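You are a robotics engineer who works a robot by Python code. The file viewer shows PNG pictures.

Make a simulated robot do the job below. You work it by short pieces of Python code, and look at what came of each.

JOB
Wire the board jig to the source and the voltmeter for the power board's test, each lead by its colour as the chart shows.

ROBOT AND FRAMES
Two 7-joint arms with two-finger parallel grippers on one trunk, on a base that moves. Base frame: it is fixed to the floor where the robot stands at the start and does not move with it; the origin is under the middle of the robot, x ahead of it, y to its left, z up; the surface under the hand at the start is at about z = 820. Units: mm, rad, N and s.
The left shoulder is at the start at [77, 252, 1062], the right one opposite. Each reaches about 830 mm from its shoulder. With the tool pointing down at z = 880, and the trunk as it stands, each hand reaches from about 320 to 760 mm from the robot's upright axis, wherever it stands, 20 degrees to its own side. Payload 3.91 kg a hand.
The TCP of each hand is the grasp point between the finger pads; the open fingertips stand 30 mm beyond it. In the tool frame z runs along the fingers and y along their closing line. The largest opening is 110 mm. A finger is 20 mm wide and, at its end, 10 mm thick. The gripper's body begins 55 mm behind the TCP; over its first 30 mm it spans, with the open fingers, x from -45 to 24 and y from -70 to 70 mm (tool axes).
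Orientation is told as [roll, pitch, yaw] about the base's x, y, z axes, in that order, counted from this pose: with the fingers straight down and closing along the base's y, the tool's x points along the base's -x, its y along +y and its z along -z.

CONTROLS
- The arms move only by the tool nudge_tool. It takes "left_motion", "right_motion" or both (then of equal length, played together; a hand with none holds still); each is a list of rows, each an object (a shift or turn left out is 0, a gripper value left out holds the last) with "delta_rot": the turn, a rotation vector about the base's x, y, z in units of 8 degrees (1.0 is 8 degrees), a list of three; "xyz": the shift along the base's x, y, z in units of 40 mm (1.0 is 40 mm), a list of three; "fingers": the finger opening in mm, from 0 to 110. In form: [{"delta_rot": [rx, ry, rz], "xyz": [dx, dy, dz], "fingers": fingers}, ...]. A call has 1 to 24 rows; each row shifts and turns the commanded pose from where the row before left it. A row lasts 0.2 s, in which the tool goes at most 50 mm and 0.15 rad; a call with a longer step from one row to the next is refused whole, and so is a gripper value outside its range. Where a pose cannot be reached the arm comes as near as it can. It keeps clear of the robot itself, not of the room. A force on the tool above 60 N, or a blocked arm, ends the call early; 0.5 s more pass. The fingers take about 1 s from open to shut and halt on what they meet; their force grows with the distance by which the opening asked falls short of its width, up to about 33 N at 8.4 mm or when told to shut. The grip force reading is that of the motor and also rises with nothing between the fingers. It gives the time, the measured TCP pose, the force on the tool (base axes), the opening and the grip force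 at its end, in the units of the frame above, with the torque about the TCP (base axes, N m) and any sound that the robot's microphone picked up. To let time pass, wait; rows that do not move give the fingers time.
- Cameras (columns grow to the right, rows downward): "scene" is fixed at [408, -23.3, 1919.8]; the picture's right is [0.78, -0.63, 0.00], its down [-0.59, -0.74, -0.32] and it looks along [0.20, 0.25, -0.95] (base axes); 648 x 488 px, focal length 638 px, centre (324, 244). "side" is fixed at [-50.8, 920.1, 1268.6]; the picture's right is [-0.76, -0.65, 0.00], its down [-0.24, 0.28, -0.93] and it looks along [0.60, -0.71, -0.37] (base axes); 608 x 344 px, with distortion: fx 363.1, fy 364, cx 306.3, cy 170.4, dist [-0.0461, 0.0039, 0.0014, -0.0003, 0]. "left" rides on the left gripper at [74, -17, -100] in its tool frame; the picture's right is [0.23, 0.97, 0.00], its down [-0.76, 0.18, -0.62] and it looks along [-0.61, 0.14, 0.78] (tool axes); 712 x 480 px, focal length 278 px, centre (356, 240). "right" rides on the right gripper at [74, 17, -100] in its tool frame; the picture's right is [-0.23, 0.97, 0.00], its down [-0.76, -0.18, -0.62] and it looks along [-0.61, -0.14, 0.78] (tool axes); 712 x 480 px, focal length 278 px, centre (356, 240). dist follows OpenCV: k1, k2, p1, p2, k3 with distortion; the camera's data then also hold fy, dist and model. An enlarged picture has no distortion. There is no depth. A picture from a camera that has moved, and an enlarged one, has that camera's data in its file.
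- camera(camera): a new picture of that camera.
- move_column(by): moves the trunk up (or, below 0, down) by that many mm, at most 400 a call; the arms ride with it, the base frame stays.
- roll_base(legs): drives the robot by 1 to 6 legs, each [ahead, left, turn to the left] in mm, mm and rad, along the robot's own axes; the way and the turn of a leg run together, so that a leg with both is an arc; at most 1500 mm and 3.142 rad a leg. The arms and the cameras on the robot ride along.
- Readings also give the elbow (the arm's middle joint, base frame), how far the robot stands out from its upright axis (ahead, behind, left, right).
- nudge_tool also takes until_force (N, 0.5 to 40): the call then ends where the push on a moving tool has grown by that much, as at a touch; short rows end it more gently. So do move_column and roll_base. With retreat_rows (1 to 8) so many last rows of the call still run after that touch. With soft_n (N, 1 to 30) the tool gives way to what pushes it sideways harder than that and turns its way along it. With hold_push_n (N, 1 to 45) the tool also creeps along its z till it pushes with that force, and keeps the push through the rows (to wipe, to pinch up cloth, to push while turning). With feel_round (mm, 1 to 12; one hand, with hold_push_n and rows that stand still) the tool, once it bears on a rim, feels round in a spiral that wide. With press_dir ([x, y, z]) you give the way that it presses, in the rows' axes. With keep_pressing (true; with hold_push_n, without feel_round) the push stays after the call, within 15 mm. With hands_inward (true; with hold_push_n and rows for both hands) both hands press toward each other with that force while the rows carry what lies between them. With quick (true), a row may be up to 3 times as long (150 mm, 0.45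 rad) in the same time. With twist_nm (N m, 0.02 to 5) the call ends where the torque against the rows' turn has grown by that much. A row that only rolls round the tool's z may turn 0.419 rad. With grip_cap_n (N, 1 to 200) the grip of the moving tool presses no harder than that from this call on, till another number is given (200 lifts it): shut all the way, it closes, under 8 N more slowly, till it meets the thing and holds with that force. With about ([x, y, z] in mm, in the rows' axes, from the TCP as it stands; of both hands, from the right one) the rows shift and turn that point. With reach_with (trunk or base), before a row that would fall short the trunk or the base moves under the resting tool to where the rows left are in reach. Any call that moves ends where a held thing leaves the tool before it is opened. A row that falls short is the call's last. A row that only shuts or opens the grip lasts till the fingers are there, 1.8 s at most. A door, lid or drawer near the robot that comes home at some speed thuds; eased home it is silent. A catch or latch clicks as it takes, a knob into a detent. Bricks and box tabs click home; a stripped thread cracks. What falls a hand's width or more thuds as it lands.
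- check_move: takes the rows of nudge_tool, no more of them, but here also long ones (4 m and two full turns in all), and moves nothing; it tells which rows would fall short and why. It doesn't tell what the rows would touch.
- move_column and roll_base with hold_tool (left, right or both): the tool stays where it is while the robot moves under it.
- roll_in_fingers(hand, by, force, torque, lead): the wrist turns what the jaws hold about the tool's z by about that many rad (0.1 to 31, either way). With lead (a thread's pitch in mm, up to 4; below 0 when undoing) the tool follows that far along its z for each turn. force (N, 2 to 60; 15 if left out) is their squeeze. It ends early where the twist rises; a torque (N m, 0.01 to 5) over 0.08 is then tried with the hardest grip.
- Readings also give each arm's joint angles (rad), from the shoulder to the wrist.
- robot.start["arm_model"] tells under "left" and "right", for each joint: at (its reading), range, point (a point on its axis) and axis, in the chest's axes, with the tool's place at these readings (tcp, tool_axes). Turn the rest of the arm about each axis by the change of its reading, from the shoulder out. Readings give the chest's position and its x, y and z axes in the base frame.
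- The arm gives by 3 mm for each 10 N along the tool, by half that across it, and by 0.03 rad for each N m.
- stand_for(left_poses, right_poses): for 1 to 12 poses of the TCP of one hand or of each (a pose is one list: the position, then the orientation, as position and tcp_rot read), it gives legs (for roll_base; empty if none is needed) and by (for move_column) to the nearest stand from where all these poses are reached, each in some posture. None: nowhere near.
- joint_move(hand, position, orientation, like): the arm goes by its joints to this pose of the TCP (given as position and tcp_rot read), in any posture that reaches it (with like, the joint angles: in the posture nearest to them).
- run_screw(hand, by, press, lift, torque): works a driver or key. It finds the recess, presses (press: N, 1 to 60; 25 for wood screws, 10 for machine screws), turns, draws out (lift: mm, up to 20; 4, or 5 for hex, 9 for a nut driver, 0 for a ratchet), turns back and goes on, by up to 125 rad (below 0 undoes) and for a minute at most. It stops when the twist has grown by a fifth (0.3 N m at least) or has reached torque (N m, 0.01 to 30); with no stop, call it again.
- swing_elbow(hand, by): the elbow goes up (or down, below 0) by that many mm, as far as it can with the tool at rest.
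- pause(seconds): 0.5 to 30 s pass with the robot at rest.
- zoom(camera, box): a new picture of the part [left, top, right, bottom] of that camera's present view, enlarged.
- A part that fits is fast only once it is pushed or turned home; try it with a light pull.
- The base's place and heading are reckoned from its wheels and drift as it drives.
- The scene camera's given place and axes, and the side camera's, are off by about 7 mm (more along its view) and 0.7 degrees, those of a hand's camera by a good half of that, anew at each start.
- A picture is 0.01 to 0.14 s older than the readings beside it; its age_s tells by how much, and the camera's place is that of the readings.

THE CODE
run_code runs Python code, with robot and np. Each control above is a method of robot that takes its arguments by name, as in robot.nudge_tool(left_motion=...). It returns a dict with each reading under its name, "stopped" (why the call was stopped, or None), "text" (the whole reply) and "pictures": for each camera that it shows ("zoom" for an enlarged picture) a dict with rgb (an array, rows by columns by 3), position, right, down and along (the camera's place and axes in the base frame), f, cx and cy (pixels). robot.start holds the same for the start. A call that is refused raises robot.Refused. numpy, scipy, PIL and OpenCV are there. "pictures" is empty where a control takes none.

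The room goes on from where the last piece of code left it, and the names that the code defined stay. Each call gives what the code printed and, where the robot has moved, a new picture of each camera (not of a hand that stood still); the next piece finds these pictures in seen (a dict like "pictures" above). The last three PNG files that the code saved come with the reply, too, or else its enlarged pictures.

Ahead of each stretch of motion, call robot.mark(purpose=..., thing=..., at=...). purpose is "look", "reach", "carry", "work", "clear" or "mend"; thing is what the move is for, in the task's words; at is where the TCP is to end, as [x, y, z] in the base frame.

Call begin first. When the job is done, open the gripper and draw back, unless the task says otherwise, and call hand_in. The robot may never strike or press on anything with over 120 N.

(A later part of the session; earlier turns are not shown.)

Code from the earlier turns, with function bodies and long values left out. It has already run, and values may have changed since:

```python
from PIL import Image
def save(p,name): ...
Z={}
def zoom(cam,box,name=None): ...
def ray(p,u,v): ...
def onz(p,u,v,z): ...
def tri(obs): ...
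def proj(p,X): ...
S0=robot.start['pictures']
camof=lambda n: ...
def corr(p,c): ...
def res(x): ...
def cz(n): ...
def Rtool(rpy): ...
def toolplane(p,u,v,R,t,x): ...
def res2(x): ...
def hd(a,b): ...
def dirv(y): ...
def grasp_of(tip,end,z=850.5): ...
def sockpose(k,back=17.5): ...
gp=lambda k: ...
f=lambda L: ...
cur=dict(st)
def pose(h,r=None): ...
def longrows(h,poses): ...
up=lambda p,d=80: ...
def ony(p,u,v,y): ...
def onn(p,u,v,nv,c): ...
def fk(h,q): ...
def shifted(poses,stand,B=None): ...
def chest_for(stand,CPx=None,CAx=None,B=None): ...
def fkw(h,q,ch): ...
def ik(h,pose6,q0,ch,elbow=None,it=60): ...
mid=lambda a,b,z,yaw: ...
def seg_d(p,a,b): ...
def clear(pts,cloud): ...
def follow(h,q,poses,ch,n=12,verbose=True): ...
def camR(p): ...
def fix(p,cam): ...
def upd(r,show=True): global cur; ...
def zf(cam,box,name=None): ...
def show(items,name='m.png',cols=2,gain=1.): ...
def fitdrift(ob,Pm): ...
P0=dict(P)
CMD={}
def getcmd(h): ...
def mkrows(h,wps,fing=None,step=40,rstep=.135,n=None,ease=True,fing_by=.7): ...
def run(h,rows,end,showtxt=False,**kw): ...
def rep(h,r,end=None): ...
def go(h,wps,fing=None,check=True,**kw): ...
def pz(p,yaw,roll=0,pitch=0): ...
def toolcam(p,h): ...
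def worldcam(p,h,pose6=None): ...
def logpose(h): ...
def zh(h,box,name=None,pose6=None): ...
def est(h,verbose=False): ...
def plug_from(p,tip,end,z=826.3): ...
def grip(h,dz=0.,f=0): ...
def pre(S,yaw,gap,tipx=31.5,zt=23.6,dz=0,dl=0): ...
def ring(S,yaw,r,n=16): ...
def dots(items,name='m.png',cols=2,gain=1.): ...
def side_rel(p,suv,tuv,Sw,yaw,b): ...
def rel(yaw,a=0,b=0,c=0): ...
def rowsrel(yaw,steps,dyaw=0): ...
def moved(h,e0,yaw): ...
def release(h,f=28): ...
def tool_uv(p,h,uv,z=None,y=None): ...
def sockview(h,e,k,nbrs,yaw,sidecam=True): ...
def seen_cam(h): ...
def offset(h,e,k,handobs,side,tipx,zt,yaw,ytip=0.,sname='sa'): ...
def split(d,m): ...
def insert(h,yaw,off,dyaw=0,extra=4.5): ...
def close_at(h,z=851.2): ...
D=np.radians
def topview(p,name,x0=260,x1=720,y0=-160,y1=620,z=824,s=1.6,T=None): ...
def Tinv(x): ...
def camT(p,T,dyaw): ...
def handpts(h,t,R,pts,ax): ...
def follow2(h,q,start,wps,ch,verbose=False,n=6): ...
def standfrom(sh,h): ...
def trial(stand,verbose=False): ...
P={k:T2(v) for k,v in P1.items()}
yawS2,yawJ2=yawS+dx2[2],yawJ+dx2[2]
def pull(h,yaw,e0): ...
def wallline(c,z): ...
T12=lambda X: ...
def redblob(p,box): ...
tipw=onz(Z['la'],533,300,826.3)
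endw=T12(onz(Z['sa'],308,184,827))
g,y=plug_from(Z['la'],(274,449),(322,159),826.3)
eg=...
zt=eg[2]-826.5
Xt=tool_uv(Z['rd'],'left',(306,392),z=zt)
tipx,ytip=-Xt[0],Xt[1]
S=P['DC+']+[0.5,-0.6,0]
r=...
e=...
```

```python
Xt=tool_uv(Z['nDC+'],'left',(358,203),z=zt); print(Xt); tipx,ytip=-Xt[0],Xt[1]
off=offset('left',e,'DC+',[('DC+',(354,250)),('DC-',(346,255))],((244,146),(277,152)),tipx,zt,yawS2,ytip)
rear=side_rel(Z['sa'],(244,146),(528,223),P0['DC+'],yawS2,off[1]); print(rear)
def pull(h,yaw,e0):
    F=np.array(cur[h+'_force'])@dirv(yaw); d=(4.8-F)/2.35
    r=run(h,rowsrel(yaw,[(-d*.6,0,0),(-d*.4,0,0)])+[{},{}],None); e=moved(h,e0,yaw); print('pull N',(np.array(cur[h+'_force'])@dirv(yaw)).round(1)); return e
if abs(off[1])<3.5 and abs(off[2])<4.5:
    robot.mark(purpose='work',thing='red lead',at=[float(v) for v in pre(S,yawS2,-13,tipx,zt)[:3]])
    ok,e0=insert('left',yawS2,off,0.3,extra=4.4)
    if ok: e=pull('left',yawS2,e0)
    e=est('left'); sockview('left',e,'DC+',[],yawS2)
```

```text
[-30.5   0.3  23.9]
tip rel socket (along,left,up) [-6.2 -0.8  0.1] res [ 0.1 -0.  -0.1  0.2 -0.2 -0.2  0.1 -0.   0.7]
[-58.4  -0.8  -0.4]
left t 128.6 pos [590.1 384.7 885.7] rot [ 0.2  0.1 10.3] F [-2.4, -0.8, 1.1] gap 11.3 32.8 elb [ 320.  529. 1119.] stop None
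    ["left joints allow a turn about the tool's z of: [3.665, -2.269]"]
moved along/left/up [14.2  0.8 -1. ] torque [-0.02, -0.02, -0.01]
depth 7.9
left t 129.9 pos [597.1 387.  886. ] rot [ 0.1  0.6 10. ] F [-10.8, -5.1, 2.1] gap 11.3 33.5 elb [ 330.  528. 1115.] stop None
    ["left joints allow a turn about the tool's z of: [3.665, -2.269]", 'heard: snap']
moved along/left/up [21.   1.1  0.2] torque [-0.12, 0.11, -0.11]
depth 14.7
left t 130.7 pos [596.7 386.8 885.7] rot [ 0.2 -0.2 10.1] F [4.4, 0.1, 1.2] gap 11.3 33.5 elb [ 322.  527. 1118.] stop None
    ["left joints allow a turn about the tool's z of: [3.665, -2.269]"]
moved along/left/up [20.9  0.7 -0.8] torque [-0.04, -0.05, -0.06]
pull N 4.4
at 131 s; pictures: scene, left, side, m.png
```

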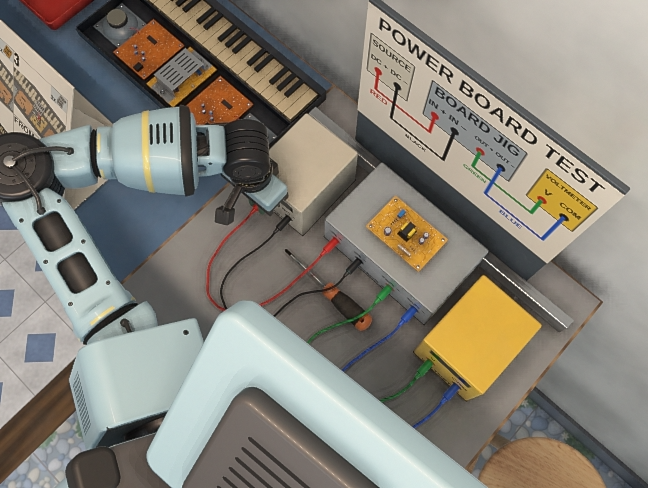

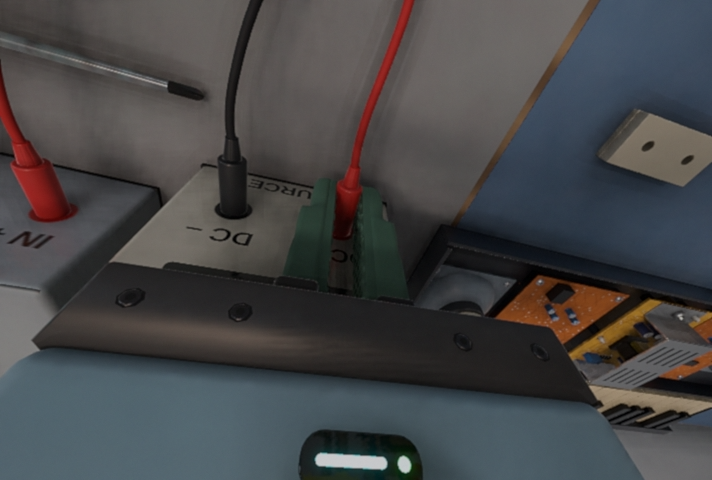

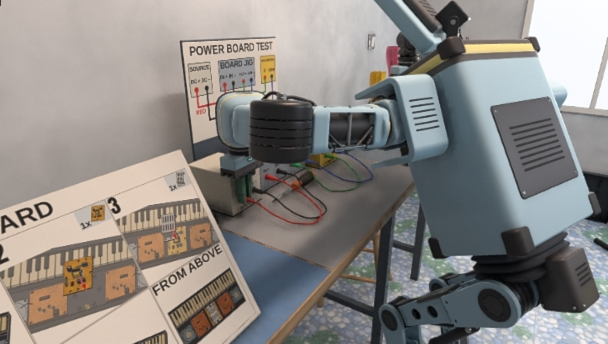

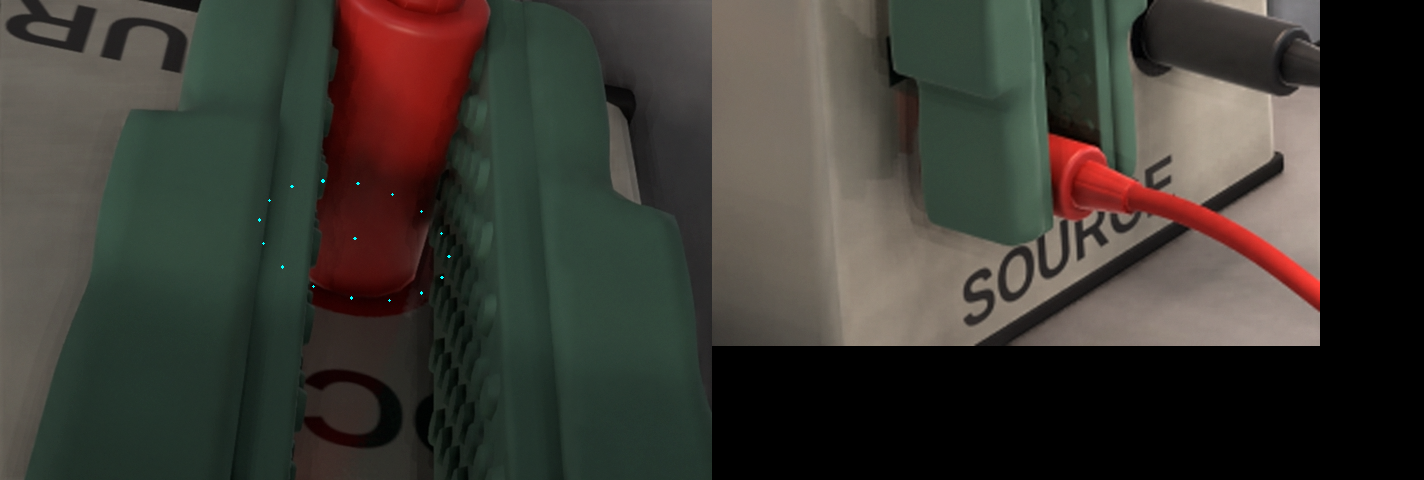

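```python
robot.mark(purpose='clear',thing='red lead',at=[545,385,1060])
e=release('left',28); CMD['left']=e-np.r_[dirv(yawS2)*2,0,0,0]
r=go('left',[pz([590,386,928],yawS2),pz([545,385,1060],yawS2,0,D(-12))],fing=60,fing_by=1.)
e=est('left')
a=zf('side',[215,135,385,235],'sa'); b=zf('scene',[190,150,490,450],'ca'); c=zh('left',[0,20,400,290],'la',e); d=zf('side',[175,55,295,125],'sb')
show([(a,[]),(b,[]),(c,[]),(d,[])],gain=1.15)
now=robot.camera(camera='scene')['pictures']['scene']['rgb'].astype(float)
Image.fromarray(np.clip(np.abs(now-S0['scene']['rgb'])*3,0,255).astype(np.uint8)).resize((1296,976)).save('diff.png')
```

```text
left t 131.7 pos [595.7 387.  885.5] rot [ 0.2 -0.2 10.1] F [-0.1, 0.2, 0.6] gap 28.3 0.0 elb [ 325.  526. 1116.] stop None
    ["left joints allow a turn about the tool's z of: [3.665, -2.269]"]
left t 133.2 pos [ 546.8  388.8 1057.7] rot [ -0.1 -11.6  10.1] F [-0.2, -0.3, -0.3] gap 60.2 0.0 elb [ 257.  521. 1134.] stop None
    err [ 1.8  3.8 -2.3] [-0.1  0.4  0.1] q [1.83, 2.14, -0.75, 2.26, 1.93, -1.73, 0.74]
    ["left joints allow a turn about the tool's z of: [3.84, -2.443]"]
at 133 s; pictures: scene, left, side, m.png, diff.png
```

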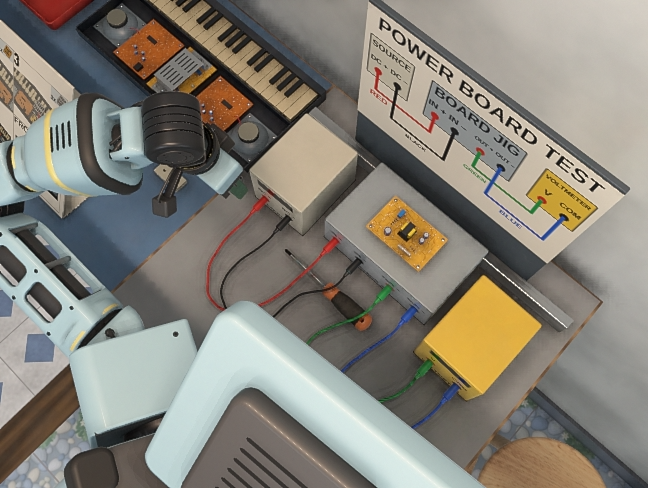

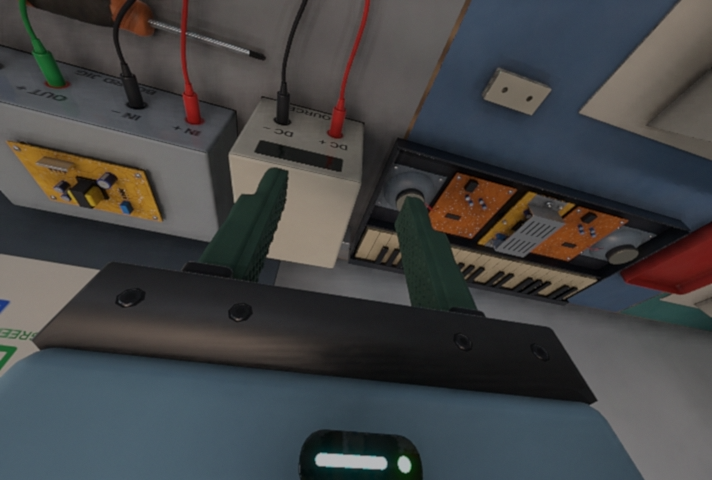

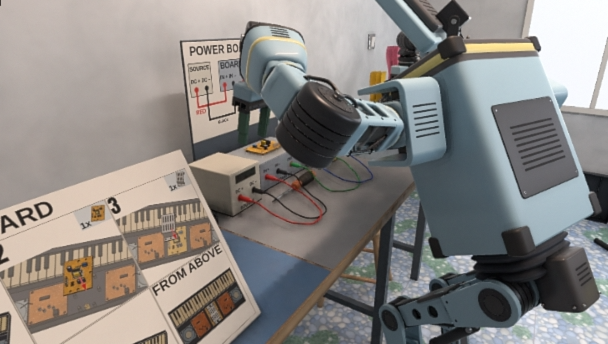

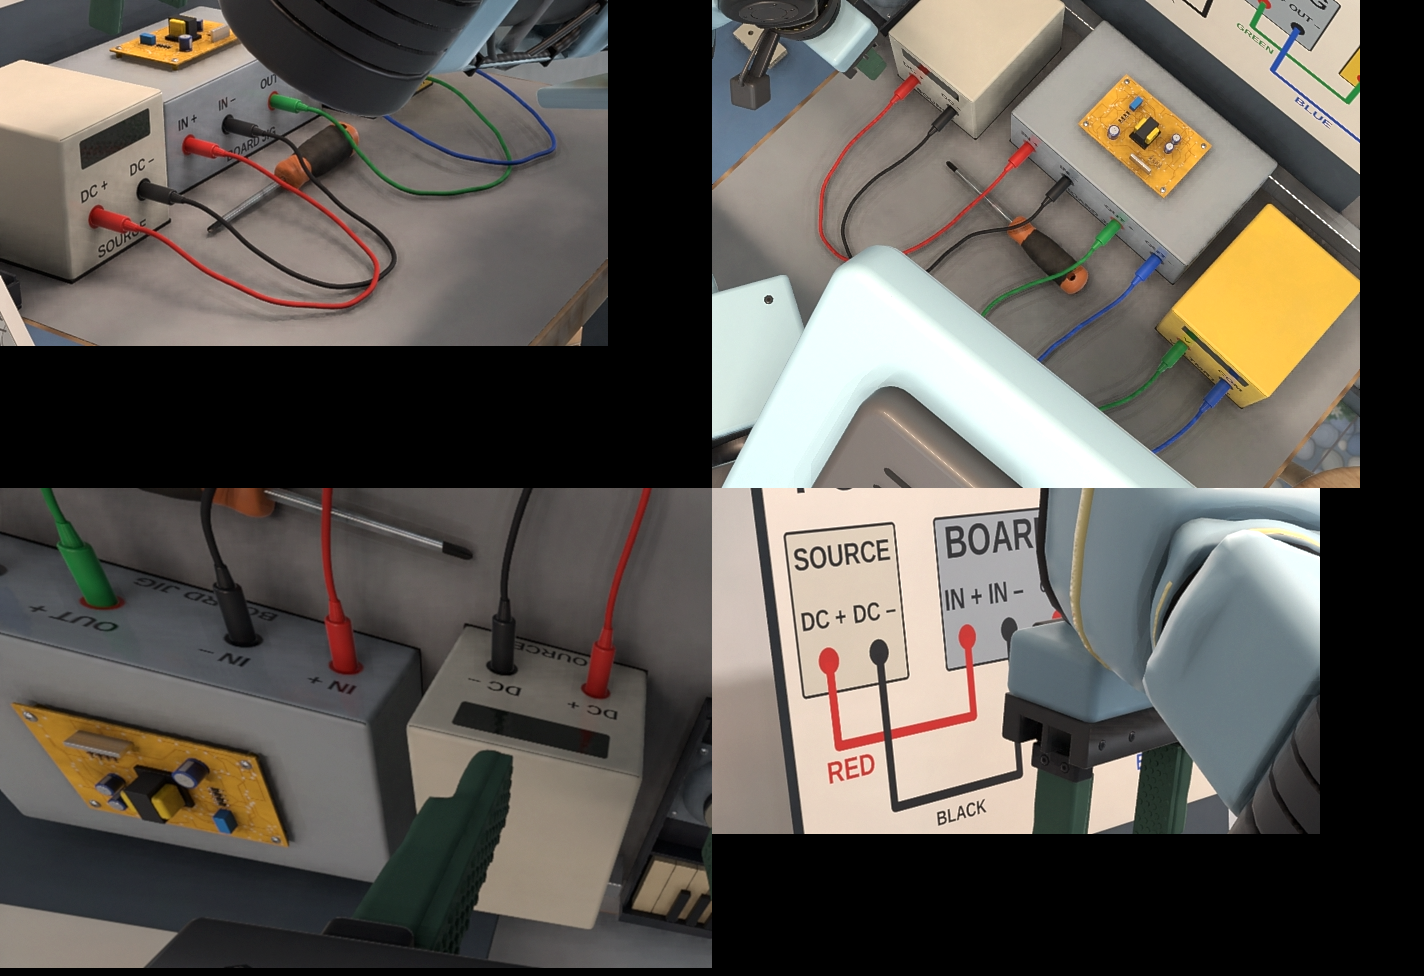

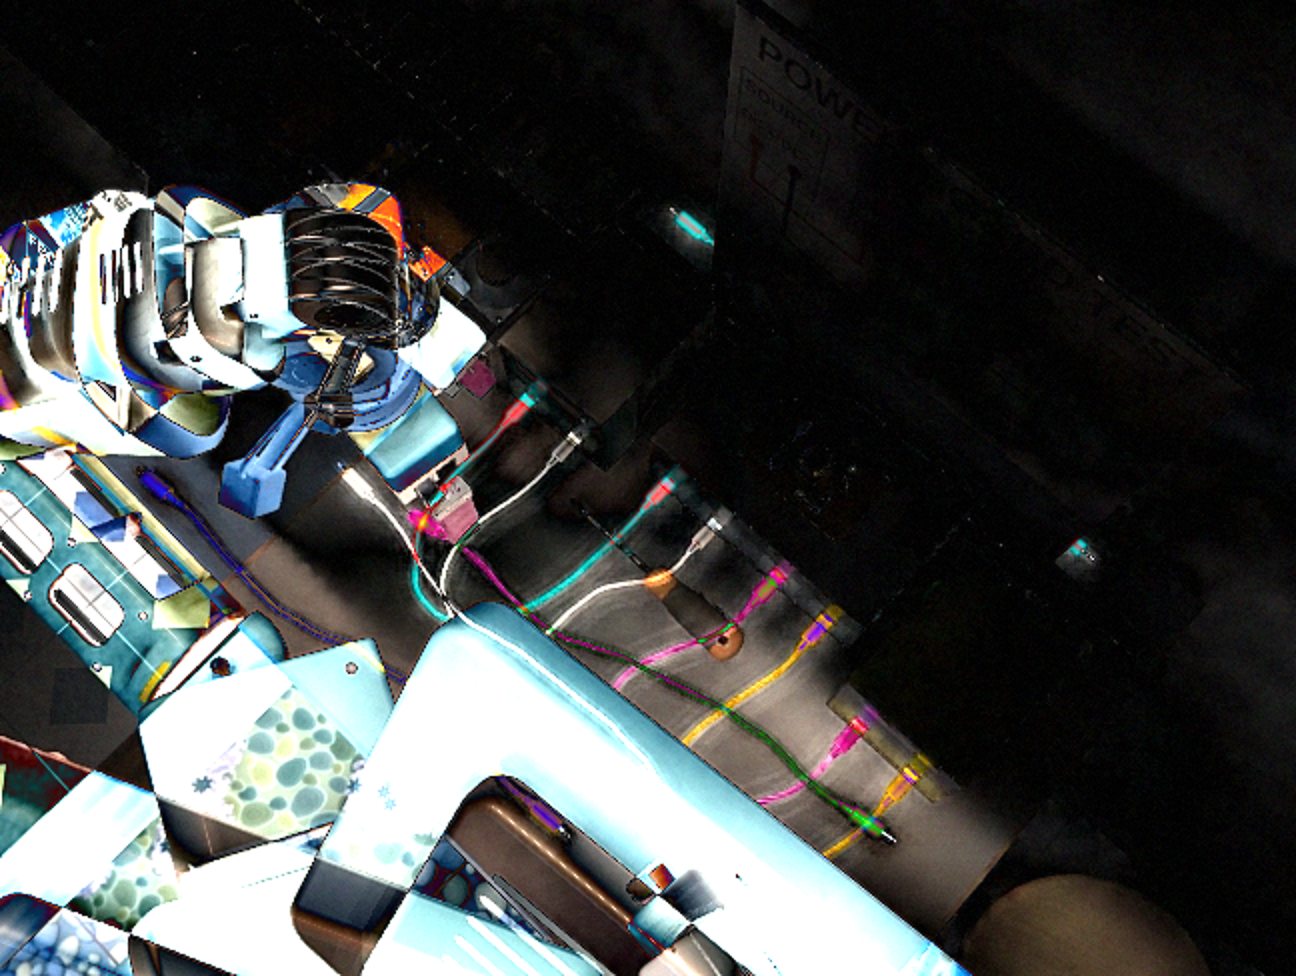

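Request:
hand_in()

```text
Handed in.
```

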